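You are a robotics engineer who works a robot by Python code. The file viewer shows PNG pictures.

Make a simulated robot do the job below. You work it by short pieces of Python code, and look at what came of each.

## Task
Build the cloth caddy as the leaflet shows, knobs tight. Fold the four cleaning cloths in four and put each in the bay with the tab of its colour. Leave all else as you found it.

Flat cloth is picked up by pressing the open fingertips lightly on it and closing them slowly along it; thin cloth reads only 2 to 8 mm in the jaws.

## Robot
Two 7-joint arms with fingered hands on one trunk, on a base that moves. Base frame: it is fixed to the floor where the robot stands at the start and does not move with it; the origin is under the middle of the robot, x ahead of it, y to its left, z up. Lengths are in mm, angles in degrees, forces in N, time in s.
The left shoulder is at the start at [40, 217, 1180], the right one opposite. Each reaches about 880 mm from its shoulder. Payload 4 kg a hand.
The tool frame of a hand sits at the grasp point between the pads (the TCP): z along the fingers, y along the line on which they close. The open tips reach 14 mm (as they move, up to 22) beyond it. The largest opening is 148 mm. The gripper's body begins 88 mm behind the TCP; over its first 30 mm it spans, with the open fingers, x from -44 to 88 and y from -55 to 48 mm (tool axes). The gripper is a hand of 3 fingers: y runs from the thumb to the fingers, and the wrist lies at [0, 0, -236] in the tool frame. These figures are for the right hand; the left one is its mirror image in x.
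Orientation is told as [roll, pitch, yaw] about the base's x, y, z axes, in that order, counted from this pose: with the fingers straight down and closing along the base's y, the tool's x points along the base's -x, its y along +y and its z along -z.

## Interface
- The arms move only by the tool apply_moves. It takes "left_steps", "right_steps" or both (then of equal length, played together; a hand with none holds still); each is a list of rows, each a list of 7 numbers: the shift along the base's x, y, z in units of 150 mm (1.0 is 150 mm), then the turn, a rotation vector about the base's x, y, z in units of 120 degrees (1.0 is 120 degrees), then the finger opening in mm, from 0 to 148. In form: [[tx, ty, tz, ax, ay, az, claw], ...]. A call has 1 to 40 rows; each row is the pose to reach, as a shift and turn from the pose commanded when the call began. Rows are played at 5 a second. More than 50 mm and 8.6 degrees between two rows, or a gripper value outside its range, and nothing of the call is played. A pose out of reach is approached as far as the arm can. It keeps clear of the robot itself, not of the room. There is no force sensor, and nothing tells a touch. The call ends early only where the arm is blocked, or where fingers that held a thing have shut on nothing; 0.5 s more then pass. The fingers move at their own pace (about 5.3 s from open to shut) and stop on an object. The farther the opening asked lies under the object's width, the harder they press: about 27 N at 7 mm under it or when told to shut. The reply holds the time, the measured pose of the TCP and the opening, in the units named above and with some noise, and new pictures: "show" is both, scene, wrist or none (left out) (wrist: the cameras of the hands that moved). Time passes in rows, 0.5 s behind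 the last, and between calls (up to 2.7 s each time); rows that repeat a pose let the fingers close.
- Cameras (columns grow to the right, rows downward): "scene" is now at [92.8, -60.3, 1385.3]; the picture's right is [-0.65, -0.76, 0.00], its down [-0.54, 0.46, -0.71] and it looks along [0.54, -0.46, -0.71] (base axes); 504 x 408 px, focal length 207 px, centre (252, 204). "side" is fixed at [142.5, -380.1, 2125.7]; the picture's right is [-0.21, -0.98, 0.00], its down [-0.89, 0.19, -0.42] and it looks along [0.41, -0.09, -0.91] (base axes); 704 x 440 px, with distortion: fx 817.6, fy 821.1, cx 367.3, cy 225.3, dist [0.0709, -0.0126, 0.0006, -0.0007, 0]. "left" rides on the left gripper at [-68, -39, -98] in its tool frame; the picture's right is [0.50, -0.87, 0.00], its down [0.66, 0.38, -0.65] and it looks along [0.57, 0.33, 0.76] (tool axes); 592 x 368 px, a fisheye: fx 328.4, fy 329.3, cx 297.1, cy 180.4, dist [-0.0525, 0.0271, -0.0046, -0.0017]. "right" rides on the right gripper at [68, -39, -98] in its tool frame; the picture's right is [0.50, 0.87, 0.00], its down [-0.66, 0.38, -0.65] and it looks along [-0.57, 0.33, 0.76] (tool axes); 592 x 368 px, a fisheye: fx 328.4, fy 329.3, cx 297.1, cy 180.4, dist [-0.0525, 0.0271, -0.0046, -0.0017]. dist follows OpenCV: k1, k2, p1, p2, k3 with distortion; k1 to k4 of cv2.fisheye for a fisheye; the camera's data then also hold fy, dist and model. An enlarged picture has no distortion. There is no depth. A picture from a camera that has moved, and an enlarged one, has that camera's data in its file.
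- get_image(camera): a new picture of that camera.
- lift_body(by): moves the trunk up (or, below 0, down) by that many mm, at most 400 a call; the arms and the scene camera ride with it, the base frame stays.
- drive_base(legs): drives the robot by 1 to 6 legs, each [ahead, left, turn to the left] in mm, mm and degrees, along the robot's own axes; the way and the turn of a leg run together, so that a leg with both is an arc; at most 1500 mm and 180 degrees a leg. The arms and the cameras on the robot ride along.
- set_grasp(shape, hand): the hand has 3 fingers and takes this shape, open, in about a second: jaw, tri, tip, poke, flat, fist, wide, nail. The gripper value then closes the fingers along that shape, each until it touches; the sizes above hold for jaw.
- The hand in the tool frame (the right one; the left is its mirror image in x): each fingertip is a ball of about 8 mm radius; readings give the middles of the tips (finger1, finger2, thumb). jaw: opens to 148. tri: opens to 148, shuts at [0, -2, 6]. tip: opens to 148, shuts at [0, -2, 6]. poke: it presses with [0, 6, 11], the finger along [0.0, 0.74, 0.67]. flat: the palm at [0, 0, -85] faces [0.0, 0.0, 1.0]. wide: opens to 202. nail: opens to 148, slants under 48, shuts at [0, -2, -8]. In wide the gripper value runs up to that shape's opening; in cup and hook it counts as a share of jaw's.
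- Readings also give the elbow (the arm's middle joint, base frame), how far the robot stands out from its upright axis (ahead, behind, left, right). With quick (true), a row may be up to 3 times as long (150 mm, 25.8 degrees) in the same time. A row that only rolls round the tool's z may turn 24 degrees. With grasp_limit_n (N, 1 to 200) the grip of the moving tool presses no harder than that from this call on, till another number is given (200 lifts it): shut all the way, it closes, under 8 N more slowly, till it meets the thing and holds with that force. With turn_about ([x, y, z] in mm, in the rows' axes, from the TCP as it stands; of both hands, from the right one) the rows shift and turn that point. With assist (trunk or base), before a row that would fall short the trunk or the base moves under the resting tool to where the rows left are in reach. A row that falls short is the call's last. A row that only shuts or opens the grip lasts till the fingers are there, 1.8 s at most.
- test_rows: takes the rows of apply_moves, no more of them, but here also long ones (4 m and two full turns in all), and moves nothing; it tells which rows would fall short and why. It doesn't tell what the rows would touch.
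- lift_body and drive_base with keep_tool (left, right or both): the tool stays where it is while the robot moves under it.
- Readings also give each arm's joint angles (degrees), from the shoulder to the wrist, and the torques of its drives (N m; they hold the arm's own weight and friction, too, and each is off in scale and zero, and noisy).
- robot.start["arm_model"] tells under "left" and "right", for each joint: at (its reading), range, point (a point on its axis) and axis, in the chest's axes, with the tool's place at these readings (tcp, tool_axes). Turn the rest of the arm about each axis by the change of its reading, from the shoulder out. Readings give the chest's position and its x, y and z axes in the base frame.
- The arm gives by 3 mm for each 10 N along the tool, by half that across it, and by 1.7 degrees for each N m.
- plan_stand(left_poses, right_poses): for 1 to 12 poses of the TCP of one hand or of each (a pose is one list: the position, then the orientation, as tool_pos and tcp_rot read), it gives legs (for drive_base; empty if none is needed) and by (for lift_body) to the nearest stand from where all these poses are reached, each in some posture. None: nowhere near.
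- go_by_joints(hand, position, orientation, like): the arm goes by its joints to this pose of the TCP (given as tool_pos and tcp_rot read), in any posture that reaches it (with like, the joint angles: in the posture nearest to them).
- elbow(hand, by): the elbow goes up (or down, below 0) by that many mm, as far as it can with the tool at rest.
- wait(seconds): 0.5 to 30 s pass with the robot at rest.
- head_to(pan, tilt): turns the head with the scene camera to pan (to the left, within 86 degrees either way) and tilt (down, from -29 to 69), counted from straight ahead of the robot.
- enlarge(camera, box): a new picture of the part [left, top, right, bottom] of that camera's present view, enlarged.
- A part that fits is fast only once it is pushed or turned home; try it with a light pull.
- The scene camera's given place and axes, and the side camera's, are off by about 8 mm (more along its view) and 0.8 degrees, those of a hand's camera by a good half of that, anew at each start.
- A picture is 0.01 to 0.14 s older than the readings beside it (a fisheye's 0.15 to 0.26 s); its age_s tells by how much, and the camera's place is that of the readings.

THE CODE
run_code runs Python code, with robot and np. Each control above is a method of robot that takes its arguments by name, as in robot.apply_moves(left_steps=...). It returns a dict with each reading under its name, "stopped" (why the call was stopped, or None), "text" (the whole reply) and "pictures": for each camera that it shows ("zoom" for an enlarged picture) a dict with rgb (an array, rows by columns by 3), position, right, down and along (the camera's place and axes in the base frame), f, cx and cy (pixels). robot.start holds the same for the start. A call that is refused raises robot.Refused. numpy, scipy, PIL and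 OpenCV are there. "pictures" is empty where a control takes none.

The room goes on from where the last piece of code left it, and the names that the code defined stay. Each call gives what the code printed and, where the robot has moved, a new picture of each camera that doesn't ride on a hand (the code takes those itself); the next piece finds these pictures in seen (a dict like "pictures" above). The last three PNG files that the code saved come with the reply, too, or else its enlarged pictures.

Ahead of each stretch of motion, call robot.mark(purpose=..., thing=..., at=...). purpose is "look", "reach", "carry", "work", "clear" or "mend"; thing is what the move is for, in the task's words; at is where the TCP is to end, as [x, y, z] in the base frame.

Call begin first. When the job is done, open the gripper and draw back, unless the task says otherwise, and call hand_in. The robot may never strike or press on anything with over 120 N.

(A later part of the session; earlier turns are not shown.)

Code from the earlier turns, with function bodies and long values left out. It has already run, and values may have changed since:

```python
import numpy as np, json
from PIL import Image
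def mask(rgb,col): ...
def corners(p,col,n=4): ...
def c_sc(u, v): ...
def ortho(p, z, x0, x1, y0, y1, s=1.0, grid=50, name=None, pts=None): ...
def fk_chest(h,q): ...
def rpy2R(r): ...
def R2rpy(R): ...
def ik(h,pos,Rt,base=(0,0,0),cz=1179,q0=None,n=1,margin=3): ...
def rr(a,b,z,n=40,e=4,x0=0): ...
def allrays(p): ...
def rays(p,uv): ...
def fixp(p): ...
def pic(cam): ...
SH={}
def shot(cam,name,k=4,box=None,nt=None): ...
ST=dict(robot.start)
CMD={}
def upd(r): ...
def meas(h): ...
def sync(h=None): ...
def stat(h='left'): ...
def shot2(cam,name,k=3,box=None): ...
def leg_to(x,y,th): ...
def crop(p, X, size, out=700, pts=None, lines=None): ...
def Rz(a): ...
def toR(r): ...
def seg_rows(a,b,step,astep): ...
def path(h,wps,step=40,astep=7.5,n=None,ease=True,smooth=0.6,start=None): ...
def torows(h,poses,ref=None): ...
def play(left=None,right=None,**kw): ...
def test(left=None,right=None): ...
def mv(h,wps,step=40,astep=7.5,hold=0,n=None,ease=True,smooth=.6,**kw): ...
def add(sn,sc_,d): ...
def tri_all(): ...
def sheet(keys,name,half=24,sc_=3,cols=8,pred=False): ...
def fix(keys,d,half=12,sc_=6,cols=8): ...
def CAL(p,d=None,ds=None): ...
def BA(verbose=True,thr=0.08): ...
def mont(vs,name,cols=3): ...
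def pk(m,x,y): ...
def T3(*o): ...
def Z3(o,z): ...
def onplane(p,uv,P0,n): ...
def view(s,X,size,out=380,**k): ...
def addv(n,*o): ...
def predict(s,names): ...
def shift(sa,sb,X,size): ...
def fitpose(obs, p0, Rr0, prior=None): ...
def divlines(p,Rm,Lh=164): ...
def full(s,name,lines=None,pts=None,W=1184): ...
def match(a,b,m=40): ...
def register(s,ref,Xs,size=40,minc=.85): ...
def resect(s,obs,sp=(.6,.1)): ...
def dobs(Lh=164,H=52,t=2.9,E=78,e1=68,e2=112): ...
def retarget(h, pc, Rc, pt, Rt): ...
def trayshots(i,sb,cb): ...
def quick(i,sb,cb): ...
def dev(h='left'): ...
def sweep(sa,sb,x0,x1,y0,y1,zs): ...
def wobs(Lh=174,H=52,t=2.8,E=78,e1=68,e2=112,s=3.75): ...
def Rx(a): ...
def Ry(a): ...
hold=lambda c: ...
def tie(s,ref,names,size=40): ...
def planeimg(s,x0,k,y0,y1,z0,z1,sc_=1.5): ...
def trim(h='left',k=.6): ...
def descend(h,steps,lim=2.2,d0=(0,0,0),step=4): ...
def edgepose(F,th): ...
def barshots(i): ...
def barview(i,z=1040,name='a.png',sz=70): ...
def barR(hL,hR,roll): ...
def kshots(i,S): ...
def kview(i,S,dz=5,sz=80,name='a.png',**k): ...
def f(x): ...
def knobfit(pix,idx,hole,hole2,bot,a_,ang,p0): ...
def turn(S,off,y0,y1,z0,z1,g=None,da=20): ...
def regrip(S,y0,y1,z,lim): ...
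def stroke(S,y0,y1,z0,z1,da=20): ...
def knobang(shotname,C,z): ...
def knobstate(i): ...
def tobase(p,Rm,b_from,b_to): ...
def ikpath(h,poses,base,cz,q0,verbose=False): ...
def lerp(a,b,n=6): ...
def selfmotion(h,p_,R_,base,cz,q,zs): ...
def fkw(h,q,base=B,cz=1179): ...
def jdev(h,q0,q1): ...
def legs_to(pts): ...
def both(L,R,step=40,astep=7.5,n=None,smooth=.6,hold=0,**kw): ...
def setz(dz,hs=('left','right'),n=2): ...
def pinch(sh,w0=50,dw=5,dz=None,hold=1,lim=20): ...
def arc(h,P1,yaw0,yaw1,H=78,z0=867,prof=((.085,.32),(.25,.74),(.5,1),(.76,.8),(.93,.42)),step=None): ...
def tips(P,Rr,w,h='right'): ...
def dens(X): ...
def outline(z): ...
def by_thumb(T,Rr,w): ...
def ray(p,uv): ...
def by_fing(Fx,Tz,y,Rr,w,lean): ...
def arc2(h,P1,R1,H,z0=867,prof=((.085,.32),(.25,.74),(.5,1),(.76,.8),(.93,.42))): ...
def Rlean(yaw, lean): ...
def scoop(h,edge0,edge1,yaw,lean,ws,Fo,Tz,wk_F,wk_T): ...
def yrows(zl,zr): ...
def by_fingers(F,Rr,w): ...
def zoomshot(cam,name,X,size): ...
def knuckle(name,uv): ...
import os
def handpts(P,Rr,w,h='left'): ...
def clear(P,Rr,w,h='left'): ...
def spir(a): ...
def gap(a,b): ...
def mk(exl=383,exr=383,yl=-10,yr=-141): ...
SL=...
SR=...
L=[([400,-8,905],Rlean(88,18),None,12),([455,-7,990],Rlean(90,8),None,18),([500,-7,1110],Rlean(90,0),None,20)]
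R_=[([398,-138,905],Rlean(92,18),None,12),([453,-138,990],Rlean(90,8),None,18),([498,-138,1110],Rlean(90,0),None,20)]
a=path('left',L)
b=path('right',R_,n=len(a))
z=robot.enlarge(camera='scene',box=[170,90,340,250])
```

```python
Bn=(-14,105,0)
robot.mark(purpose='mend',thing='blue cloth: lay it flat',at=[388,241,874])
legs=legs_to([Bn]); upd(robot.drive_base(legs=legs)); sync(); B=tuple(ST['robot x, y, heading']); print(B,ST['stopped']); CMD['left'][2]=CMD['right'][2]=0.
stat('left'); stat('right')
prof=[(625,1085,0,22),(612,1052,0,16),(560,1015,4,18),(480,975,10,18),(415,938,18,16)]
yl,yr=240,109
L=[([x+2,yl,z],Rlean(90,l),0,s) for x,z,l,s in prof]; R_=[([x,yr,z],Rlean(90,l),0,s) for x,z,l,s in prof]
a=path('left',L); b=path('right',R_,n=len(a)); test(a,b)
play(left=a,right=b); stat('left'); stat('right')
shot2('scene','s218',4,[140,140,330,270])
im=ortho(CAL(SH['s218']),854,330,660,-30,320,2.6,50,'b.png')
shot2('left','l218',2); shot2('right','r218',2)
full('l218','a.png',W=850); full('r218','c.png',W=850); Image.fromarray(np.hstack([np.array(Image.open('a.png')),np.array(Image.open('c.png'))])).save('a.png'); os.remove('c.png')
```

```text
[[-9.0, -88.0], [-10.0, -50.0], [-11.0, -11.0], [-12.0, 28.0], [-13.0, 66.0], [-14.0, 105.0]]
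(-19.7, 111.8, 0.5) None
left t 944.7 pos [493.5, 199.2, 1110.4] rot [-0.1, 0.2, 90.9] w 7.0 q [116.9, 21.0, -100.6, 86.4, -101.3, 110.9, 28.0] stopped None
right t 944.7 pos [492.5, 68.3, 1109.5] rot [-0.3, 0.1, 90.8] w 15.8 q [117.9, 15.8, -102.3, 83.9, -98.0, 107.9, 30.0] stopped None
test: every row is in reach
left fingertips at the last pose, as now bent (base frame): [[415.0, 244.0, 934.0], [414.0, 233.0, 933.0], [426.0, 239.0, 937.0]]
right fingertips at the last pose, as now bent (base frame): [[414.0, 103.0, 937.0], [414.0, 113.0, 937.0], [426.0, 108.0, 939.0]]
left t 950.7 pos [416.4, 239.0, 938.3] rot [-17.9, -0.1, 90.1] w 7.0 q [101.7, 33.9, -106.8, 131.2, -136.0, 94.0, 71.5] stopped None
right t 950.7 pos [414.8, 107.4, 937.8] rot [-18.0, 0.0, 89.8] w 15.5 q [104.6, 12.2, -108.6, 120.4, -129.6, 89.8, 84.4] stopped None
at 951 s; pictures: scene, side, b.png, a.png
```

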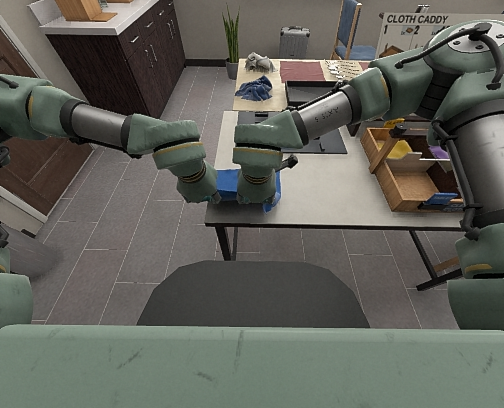

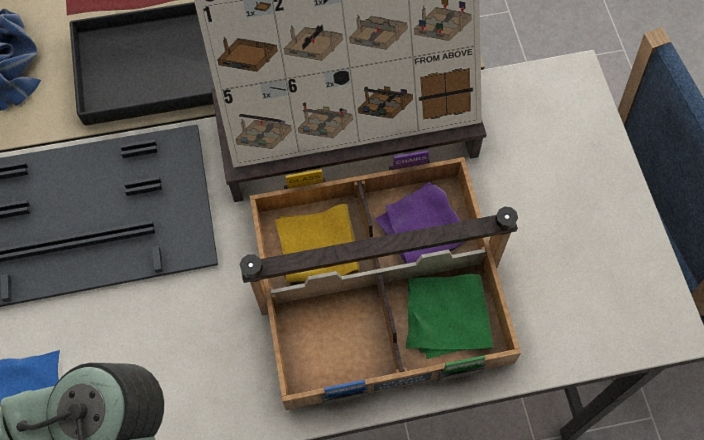

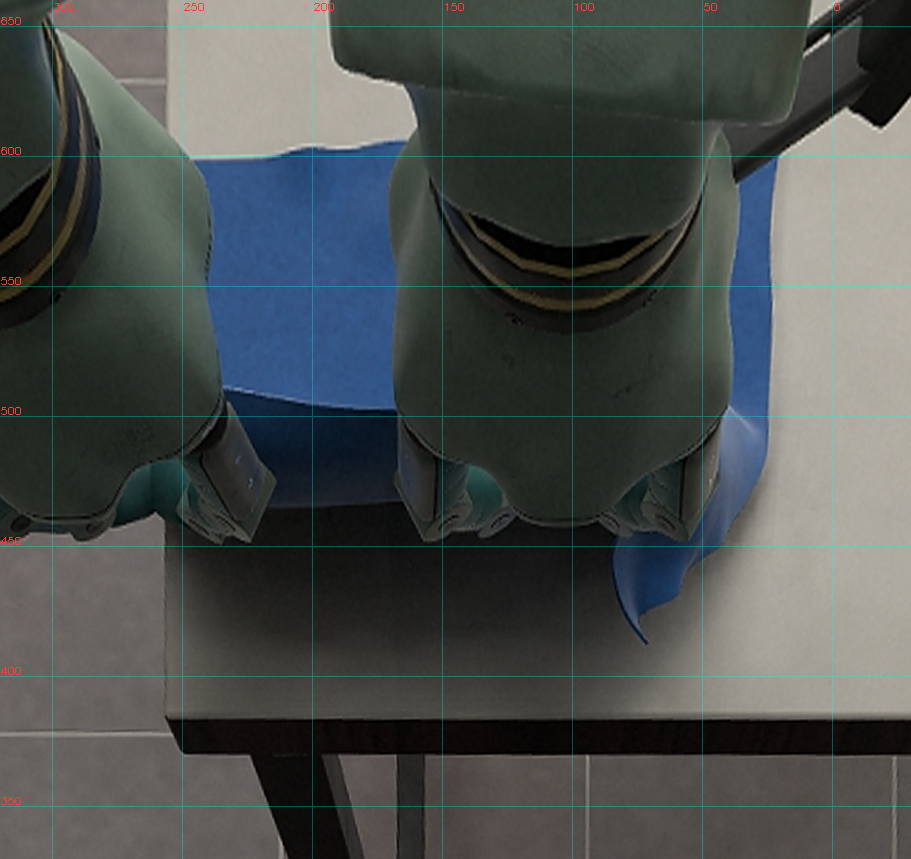

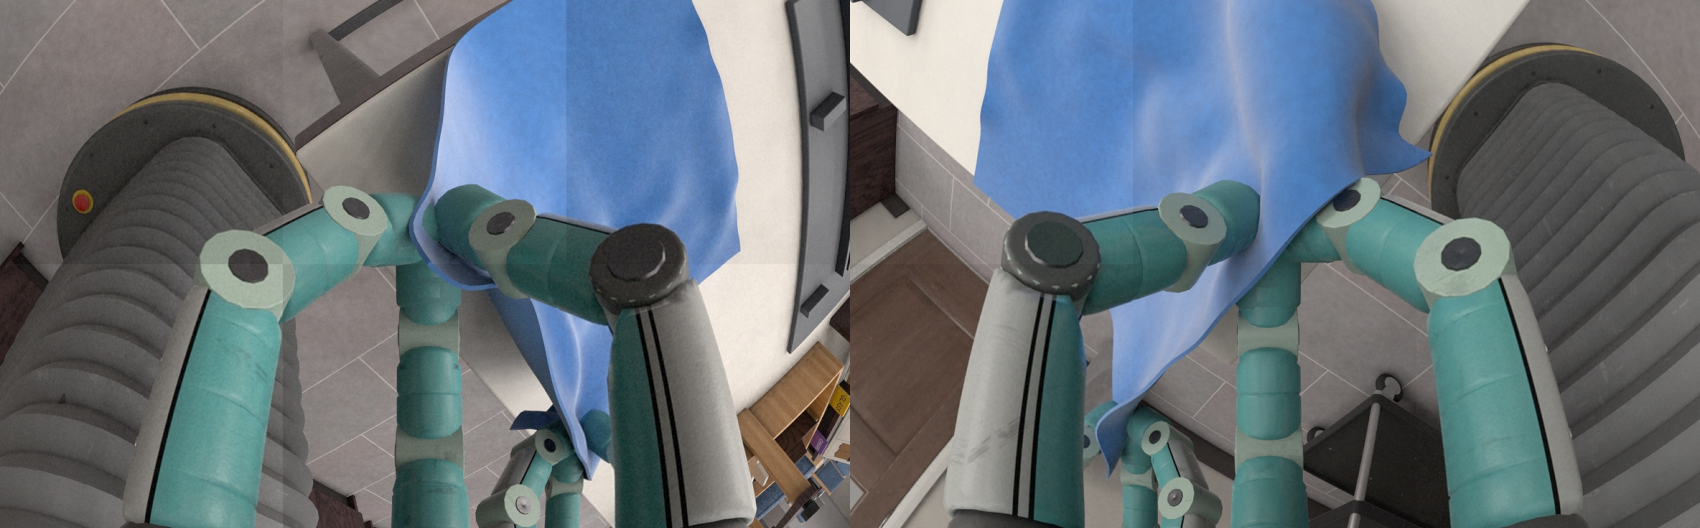

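```python
prof=[(392,920,21,11),(382,895,23,9),(381,873,23,7)]
L=[([x+2,yl,z],Rlean(90,l),0,s) for x,z,l,s in prof]; R_=[([x,yr,z],Rlean(90,l),0,s) for x,z,l,s in prof]
a=path('left',L); b=path('right',R_,n=len(a)); test(a,b)
play(left=a,right=b); stat('left'); stat('right')
shot2('scene','s219',4,[140,140,330,270])
im=ortho(CAL(SH['s219']),854,300,630,-30,320,2.6,50,'b.png')
shot2('left','l219',2); shot2('right','r219',2)
full('l219','a.png',W=850); full('r219','c.png',W=850); Image.fromarray(np.hstack([np.array(Image.open('a.png')),np.array(Image.open('c.png'))])).save('a.png'); os.remove('c.png')
```

```text
test: every row is in reach
left fingertips at the last pose, as now bent (base frame): [[381.0, 244.0, 869.0], [380.0, 233.0, 868.0], [393.0, 239.0, 872.0]]
right fingertips at the last pose, as now bent (base frame): [[380.0, 103.0, 871.0], [380.0, 113.0, 871.0], [392.0, 108.0, 874.0]]
left t 953.5 pos [383.0, 238.3, 873.3] rot [-22.9, 0.1, 90.2] w 7.0 q [93.2, 31.3, -114.7, 139.1, -157.9, 98.2, 84.5] stopped None
right t 953.5 pos [381.0, 106.9, 873.1] rot [-23.0, -0.3, 89.8] w 15.5 q [97.9, 7.5, -116.3, 127.7, -148.0, 93.5, 99.5] stopped None
at 954 s; pictures: scene, side, b.png, a.png
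```

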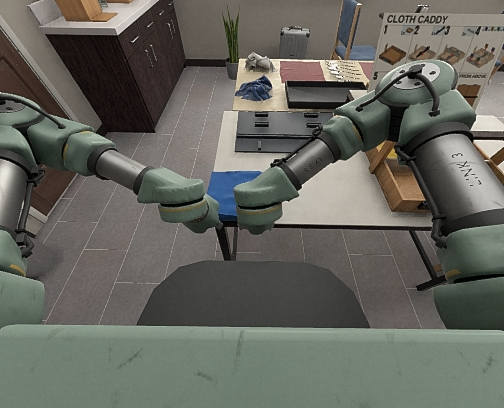

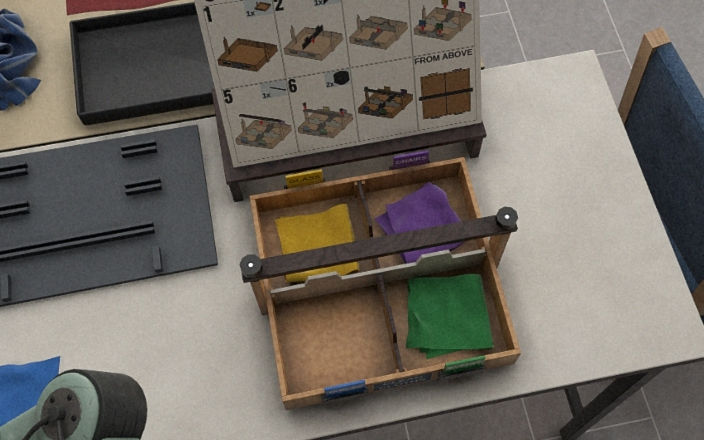

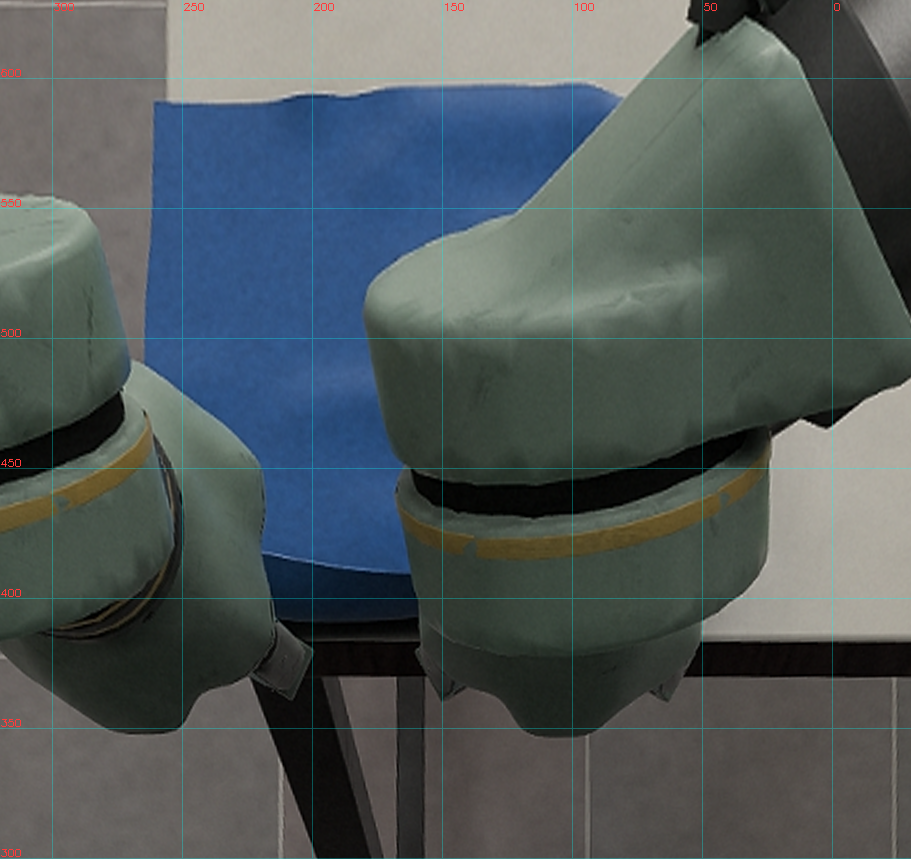

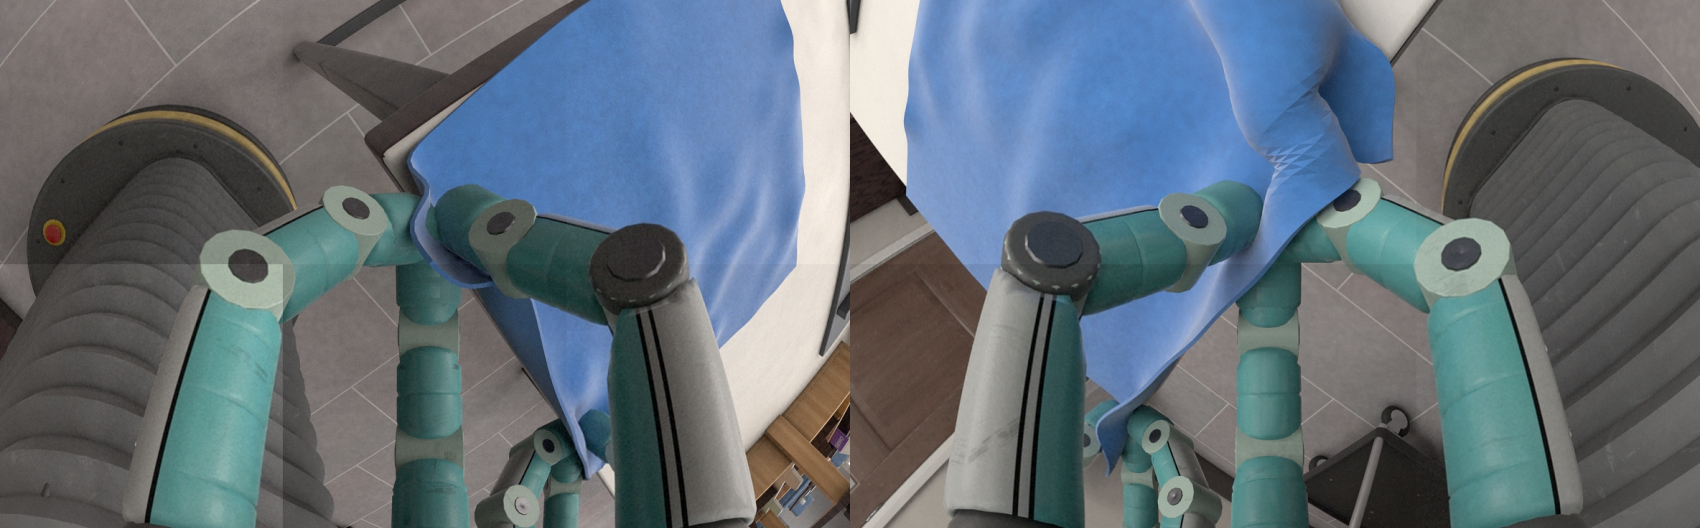

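```python
mont([view('r219',[385,70,868],130,750,up=[0,0,1]),view('r218',[410,70,915],130,750,up=[0,0,1])],'a.png',2)
im=ortho(CAL(SH['r219']),860,330,480,-10,140,5,25,'b.png')
print(SH['r219']['position'])
```

```text
[378.7  38.3 977.7]
at 954 s; pictures: a.png, b.png
```

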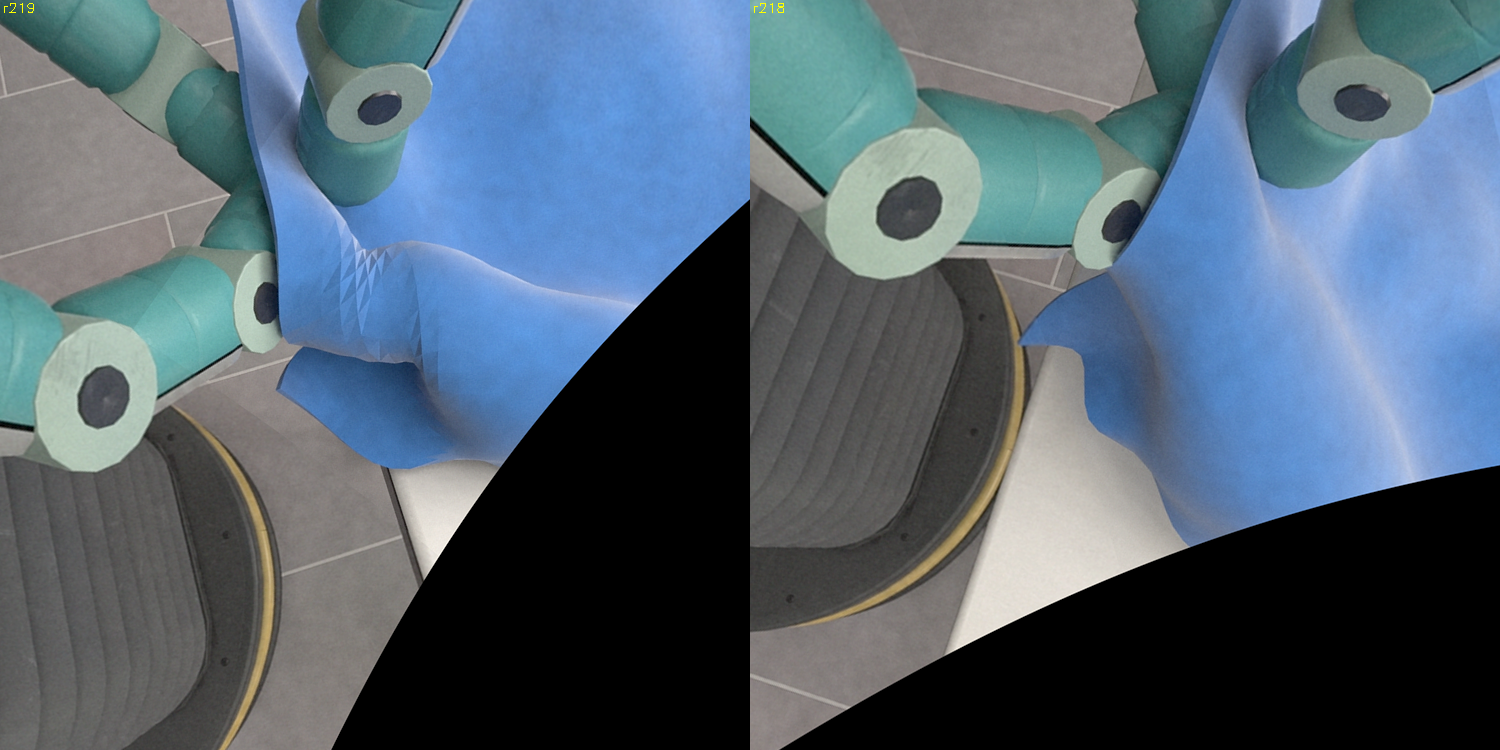

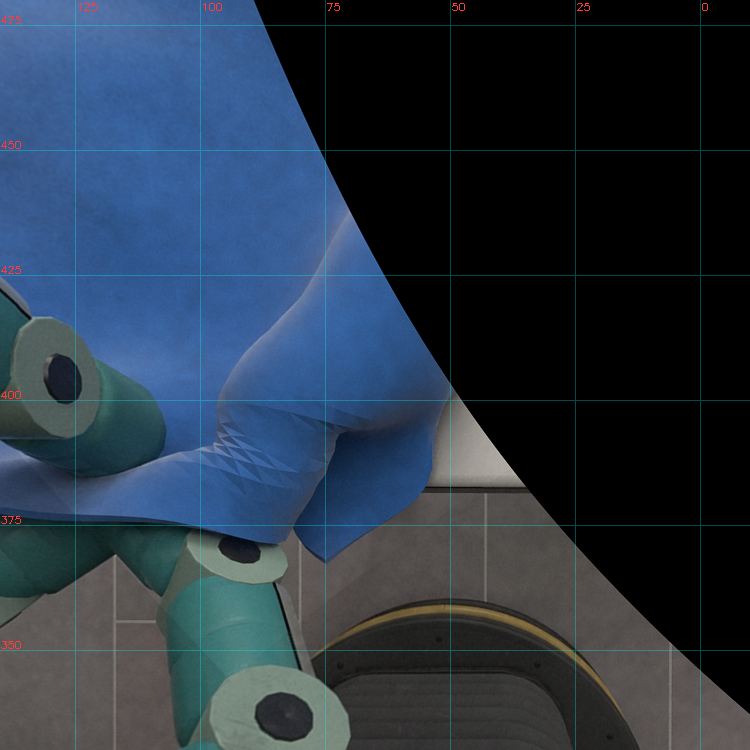

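```python
W=[([378,107,866],30,26,8),([379,103,863],35,46,8),([379,52,862],35,46,7)]
wps=[(by_fingers(F,Rlean(90,l),w),Rlean(90,l),w,s) for F,l,w,s in W]
for p,Rr,w,s in wps: print(p.round(1),tips(p,Rr,w).round(0).tolist())
CMD['right'][2]=14.
b=path('right',wps,smooth=.4); test(None,b)
robot.mark(purpose='mend',thing='blue cloth: run out the pleat and take its right corner',at=[float(v) for v in b[-1][0].round()])
play(right=b); stat('right'); dev('right')
shot2('right','r220',2); shot2('left','l220',2)
full('r220','a.png')
im=ortho(CAL(SH['r220']),856,320,480,-30,150,4.5,25,'b.png')
```

```text
[384.1 107.  876.4] [[378.0, 89.0, 866.0], [378.0, 125.0, 866.0], [405.0, 107.0, 882.0]]
[388.3 103.  876.8] [[379.0, 76.0, 863.0], [379.0, 130.0, 863.0], [417.0, 103.0, 890.0]]
[388.3  52.  875.8] [[379.0, 25.0, 862.0], [379.0, 79.0, 862.0], [417.0, 52.0, 889.0]]
test: every row is in reach
right fingertips at the last pose, as now bent (base frame): [[387.0, 46.0, 874.0], [387.0, 56.0, 874.0], [399.0, 51.0, 880.0]]
right t 956.3 pos [388.4, 50.6, 875.6] rot [-35.1, -0.3, 89.9] w 45.0 q [110.6, 0.0, -139.2, 139.0, -164.2, 87.0, 128.5] stopped None
dev [ 0.1 -1.4 -0.2] [ 0.3 -0.1 -0.1] tq [18.16, 0.93, 4.62, 0.64, -0.25, 0.19, 0.26]
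at 956 s; pictures: scene, side, a.png, b.png
```

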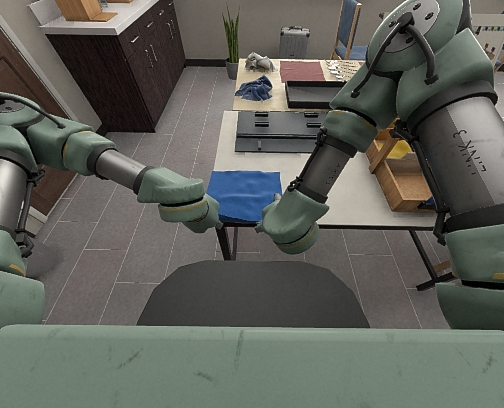

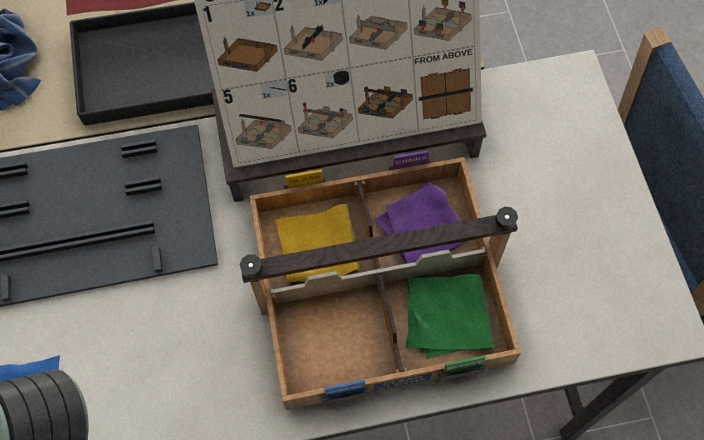

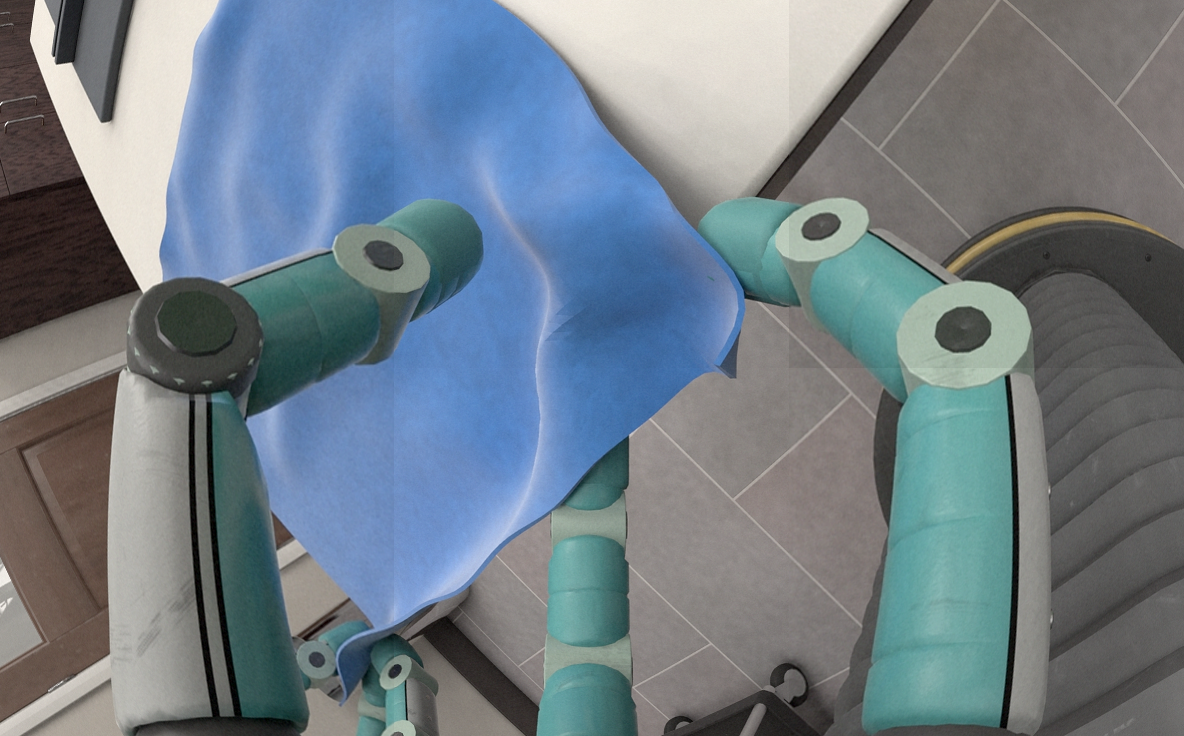

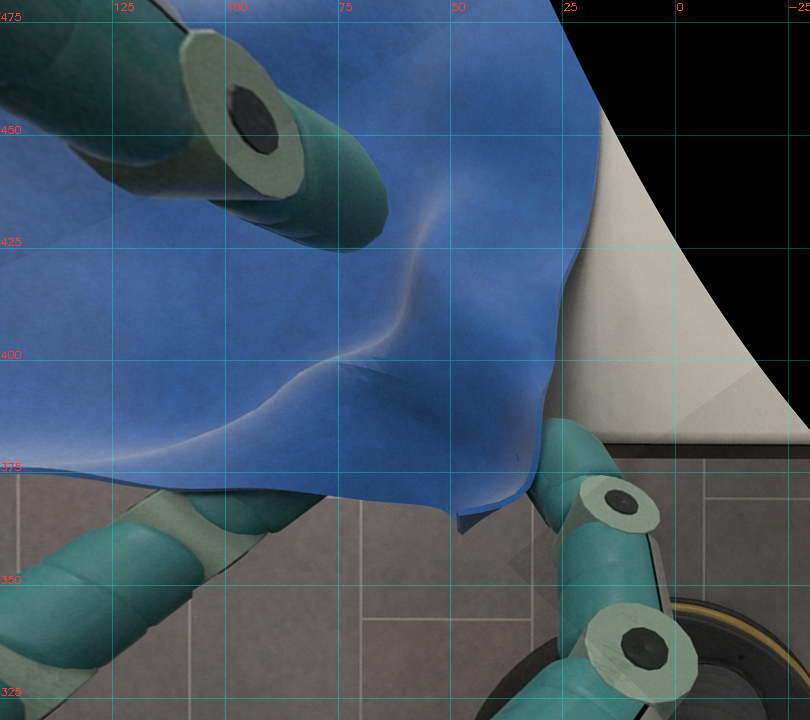

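```python
SR=scoop('right',[383,57],[383,57],90,25,list(np.linspace(42,0,11)),[6,12,12.5,13],[868,856.8,856.8],[0,22,50,108],[0,24,108])
print(tips(*SR[0]).round())
b=path('right',[(by_fingers([370,55,858],Rlean(90,31),44),Rlean(90,31),44,7),(SR[0][0]+[0,0,5],SR[0][1],42,7),(SR[0][0],SR[0][1],42,4)],smooth=.3)
print([tips(*r_)[[0,2]][:,[0,2]].round().tolist() for r_ in b]); test(None,b+SR)
play(right=b); d=dev('right')
if abs(d[0])<2 and d[2]<2.5:
    play(right=SR[1:],grasp_limit_n=20); stat('right'); dev('right')
shot2('right','r221',2); shot2('left','l221',2); shot2('scene','s221',4,[140,140,330,270])
full('l221','a.png',W=850); full('r221','c.png',W=850); Image.fromarray(np.hstack([np.array(Image.open('a.png')),np.array(Image.open('c.png'))])).save('a.png'); os.remove('c.png')
im=ortho(CAL(SH['s221']),854,300,630,-30,320,2.6,50,'b.png')
```

```text
[[371.  32. 838.]
 [371.  82. 838.]
 [410.  57. 857.]]
[[[377.0, 861.0], [416.0, 887.0]], [[374.0, 860.0], [412.0, 884.0]], [[370.0, 856.0], [409.0, 879.0]], [[370.0, 851.0], [409.0, 872.0]], [[371.0, 846.0], [410.0, 866.0]], [[371.0, 842.0], [410.0, 860.0]], [[371.0, 840.0], [410.0, 858.0]], [[371.0, 838.0], [410.0, 857.0]]]
test: every row is in reach
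right fingertips at the last pose, as now bent (base frame): [[367.0, 29.0, 857.0], [366.0, 83.0, 858.0], [409.0, 56.0, 878.0]]
dev [-0.5 -1.6  0.8] [ 0.  -0.  -0.1] tq [16.69, -0.13, 5.5, 0.32, -0.33, 0.12, 0.14]
right t 960.6 pos [377.3, 55.1, 869.9] rot [-25.0, 0.1, 90.0] w 10.8 q [110.7, 4.7, -134.8, 135.3, -149.5, 75.3, 120.8] stopped None
dev [-0.8 -1.9 -0.2] [-0.1  0.   0. ] tq [17.83, 1.58, 5.74, 0.04, -0.28, 0.14, 0.2]
at 961 s; pictures: scene, side, a.png, b.png
```

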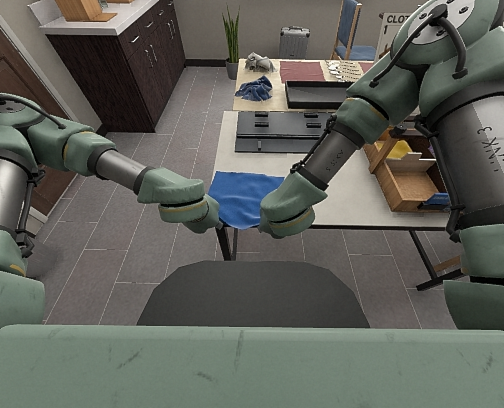

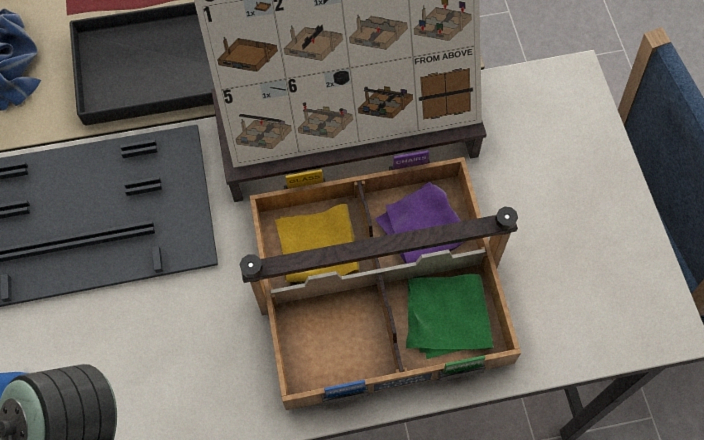

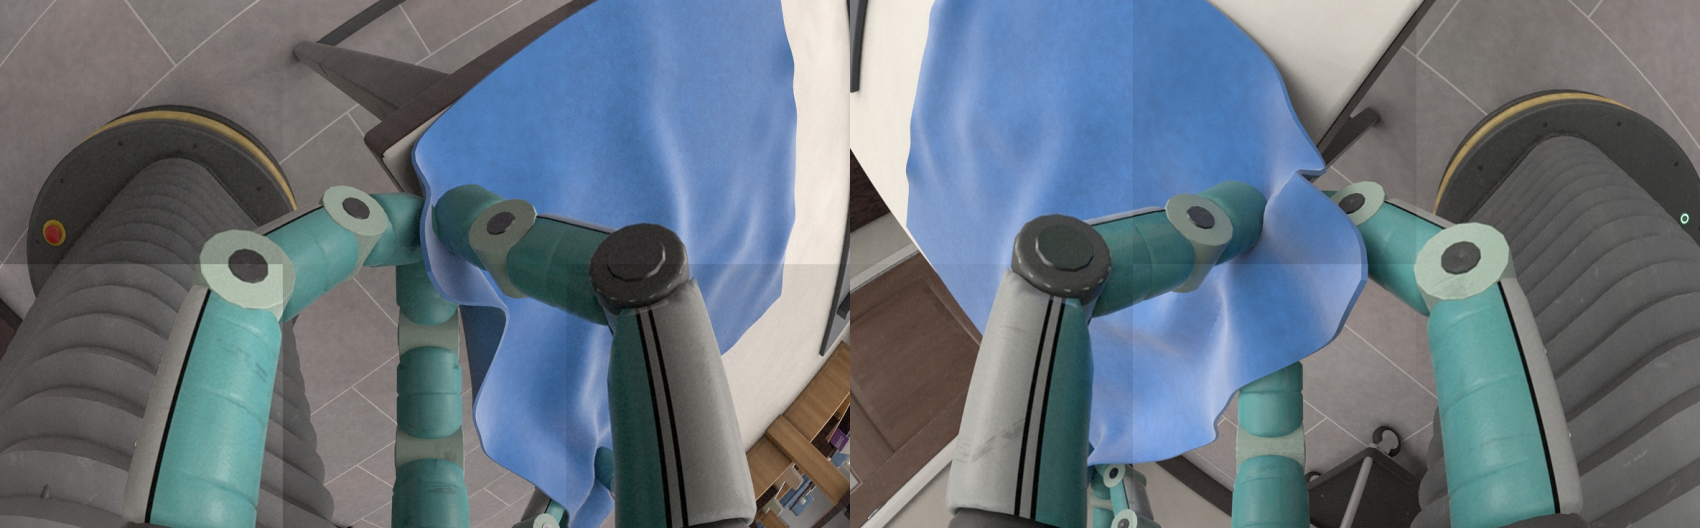

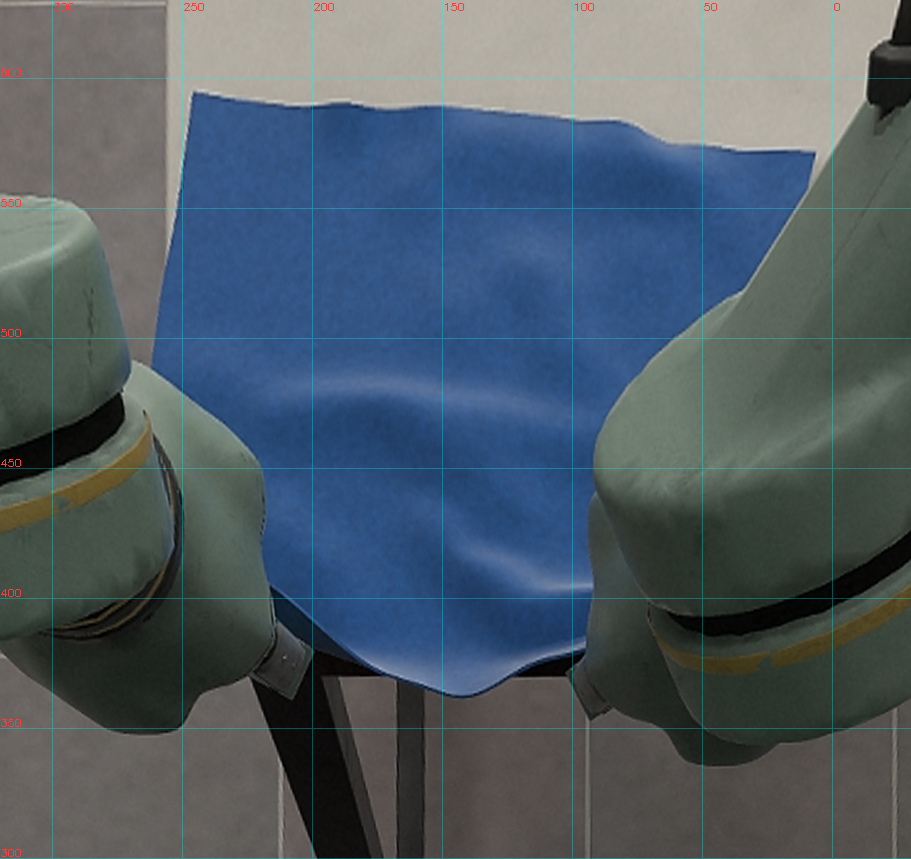

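```python
sync(); CMD['left'][2]=CMD['right'][2]=0.
robot.mark(purpose='work',thing='blue cloth: draw it straight and fold it in half',at=[515,242,881])
L=[([350,243,895],Rlean(90,6),None)]; R_=[([362,52,895],Rlean(90,6),None)]
a=path('left',L,7,3); b=path('right',R_,n=len(a)); test(a,b)
play(left=a,right=b); stat('left'); stat('right')
shot2('right','r222',2); shot2('left','l222',2); shot2('scene','s222',4,[140,140,330,270])
full('l222','a.png',W=850); full('r222','c.png',W=850); Image.fromarray(np.hstack([np.array(Image.open('a.png')),np.array(Image.open('c.png'))])).save('a.png'); os.remove('c.png')
im=ortho(CAL(SH['s222']),854,300,630,-30,320,2.6,50,'b.png')
```

```text
test: every row is in reach
left fingertips at the last pose, as now bent (base frame): [[347.0, 249.0, 891.0], [346.0, 238.0, 890.0], [359.0, 244.0, 891.0]]
right fingertips at the last pose, as now bent (base frame): [[359.0, 48.0, 893.0], [361.0, 58.0, 893.0], [373.0, 53.0, 892.0]]
left t 962.8 pos [350.0, 243.0, 894.7] rot [-6.0, 0.1, 89.8] w 7.0 q [95.8, 34.7, -107.7, 134.5, -130.7, 92.5, 73.3] stopped None
right t 962.8 pos [362.4, 51.9, 895.4] rot [-5.8, -0.1, 89.9] w 10.5 q [113.3, 13.9, -127.4, 126.7, -112.9, 62.9, 92.5] stopped None
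at 963 s; pictures: scene, side, a.png, b.png
```

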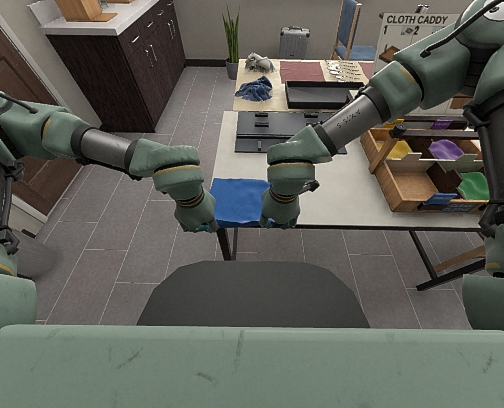

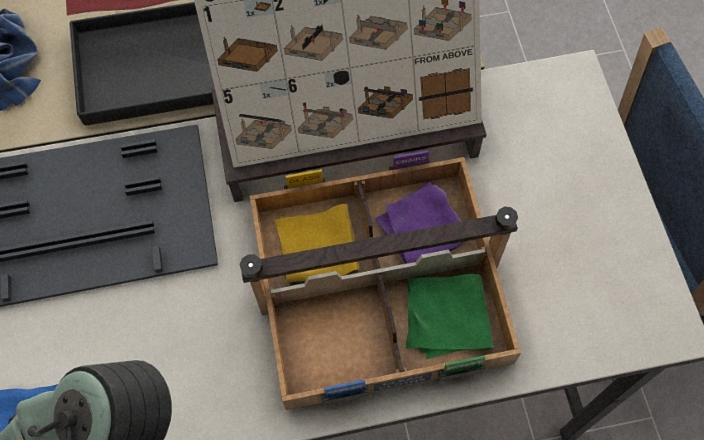

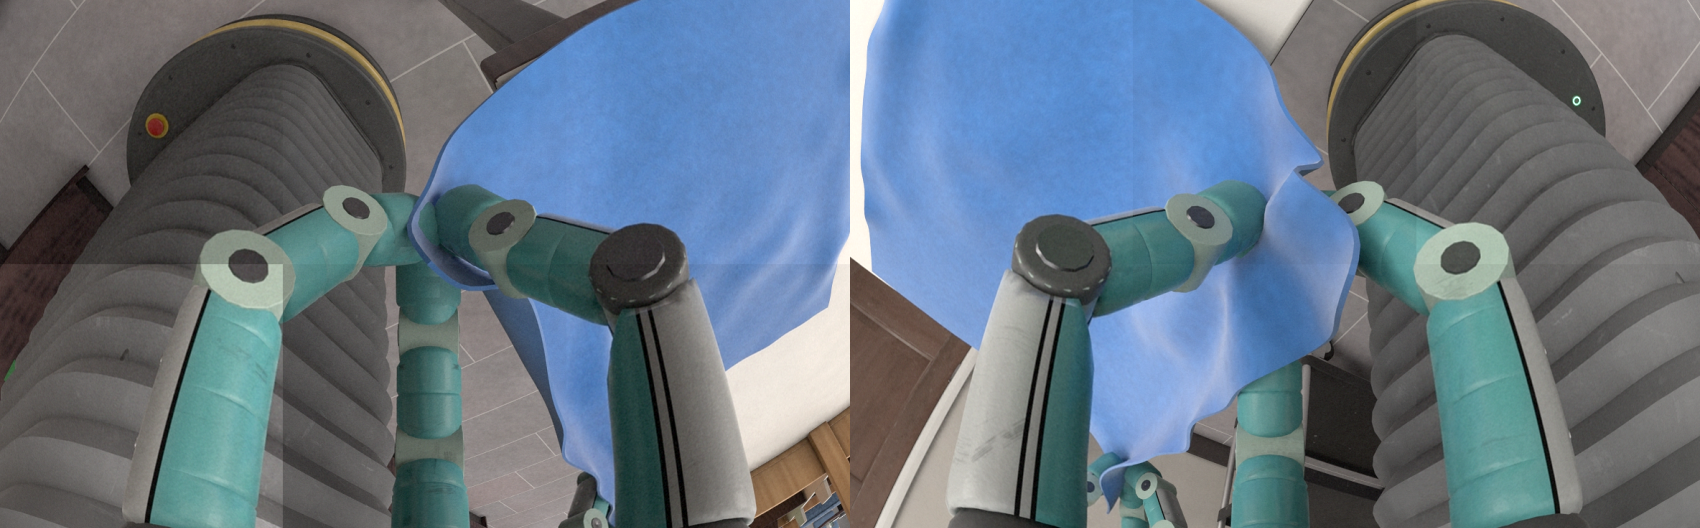

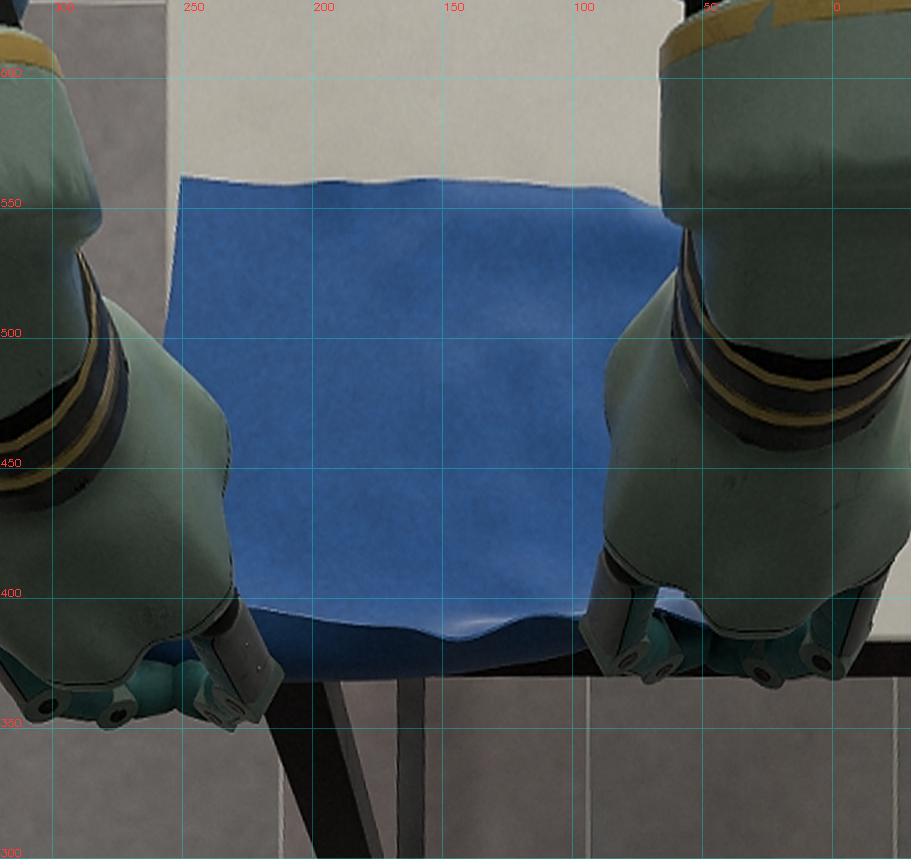

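```python
L=[([382,242,924],Rlean(89,2),None),([437,240,939],Rlean(88,-4),None),([493,238,917],Rlean(87,-10),None),([524,237,881],Rlean(87,-15),None)]
R_=[([388,51,909],Rlean(89,2),None),([430,49,915],Rlean(88,-4),None),([469,47,903],Rlean(87,-10),None),([493,46,882],Rlean(87,-15),None)]
a=path('left',L,11); b=path('right',R_,n=len(a)); test(a,b)
play(left=a,right=b); stat('left'); stat('right')
shot2('right','r223',2); shot2('left','l223',2); shot2('scene','s223',4,[140,140,330,270])
a_=ortho(CAL(SH['l223']),854,400,600,130,300,4,25); b_=ortho(CAL(SH['r223']),854,400,600,-20,150,4,25)
Image.fromarray(np.hstack([a_,b_])).save('b.png'); mont([view('s223',[490,140,860],320,800)],'a.png',1)
```

```text
test: every row is in reach
left fingertips at the last pose, as now bent (base frame): [[520.0, 243.0, 879.0], [518.0, 232.0, 878.0], [531.0, 237.0, 874.0]]
right fingertips at the last pose, as now bent (base frame): [[489.0, 42.0, 881.0], [492.0, 52.0, 881.0], [502.0, 46.0, 876.0]]
left t 967.8 pos [524.0, 237.1, 880.5] rot [14.7, 0.0, 86.7] w 6.8 q [93.2, 17.7, -110.3, 68.2, -100.7, 100.9, 11.7] stopped None
right t 967.8 pos [493.8, 45.9, 882.0] rot [14.9, 0.0, 86.9] w 10.5 q [101.6, 10.8, -125.3, 74.9, -79.1, 83.6, 29.0] stopped None
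at 968 s; pictures: scene, side, b.png, a.png
```

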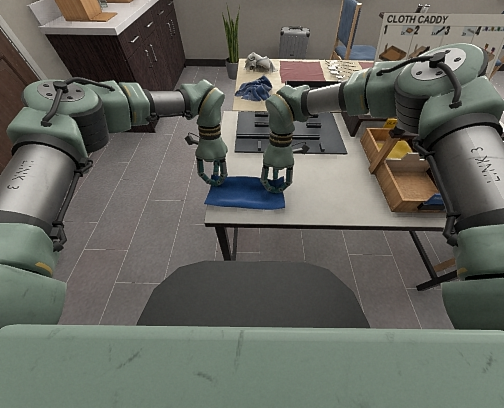

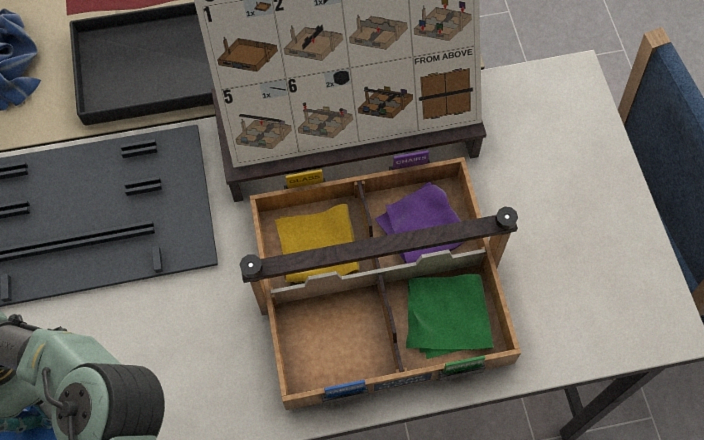

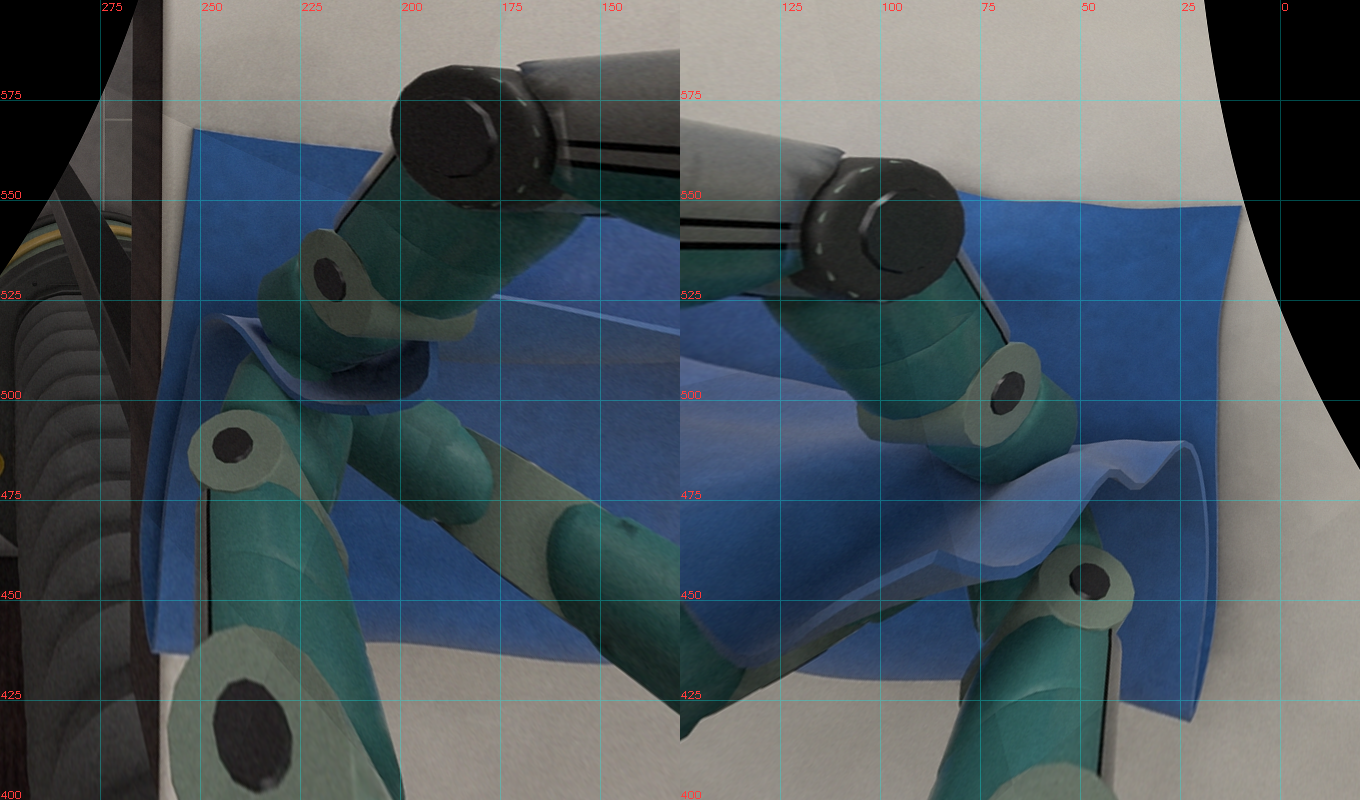

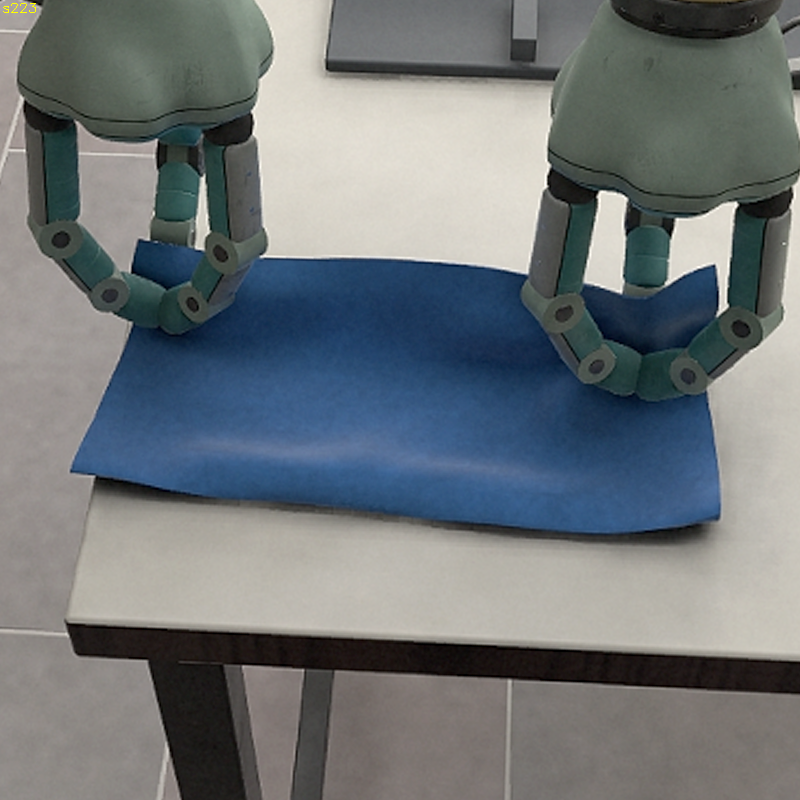

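```python
CMD['left'][2]=6.; CMD['right'][2]=9.
both([([541,236,880],Rlean(87,-6),30),([563,235,879],Rlean(87,6),62)],[([512,45,880],Rlean(87,-6),32),([548,43,879],Rlean(87,6),64)],n=14)
robot.mark(purpose='clear',thing='blue cloth',at=[500,262,935])
both([([562,235,908],None,66,14),([500,262,935],Rlean(0,22),76,22)],[([548,43,908],None,66,14),([420,-120,1030],Rlean(95,0),66,30)],astep=7.5)
shot2('left','l224',2); shot2('scene','s224',4,[140,140,330,270])
a_=ortho(CAL(SH['s224']),855,390,610,-10,300,3,25); b_=ortho(CAL(SH['l224']),855,390,610,130,300,3,25)
Image.fromarray(np.hstack([a_,b_])).save('b.png'); mont([view('s224',[490,140,860],320,800),view('l224',[495,230,856],190,800)],'a.png',2)
```

```text
left t 971.3 pos [562.2, 235.8, 878.9] rot [-6.0, -0.2, 86.7] w 61.2 q [93.6, 23.6, -107.6, 83.8, -114.8, 84.3, 32.8] stopped None
right t 971.3 pos [548.8, 43.5, 879.3] rot [-6.1, -0.3, 86.7] w 62.5 q [105.5, 11.6, -128.6, 84.3, -92.5, 64.6, 50.7] stopped None
left t 975.3 pos [499.2, 262.2, 935.0] rot [-22.1, -0.1, -0.1] w 75.0 q [95.6, 42.7, -102.4, 97.4, -93.8, 74.7, -61.6] stopped None
right t 975.3 pos [420.5, -119.2, 1030.0] rot [-0.1, -0.4, 95.0] w 63.8 q [128.2, 43.8, -125.4, 115.1, -93.4, 86.7, 29.5] stopped None
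at 975 s; pictures: scene, side, b.png, a.png
```

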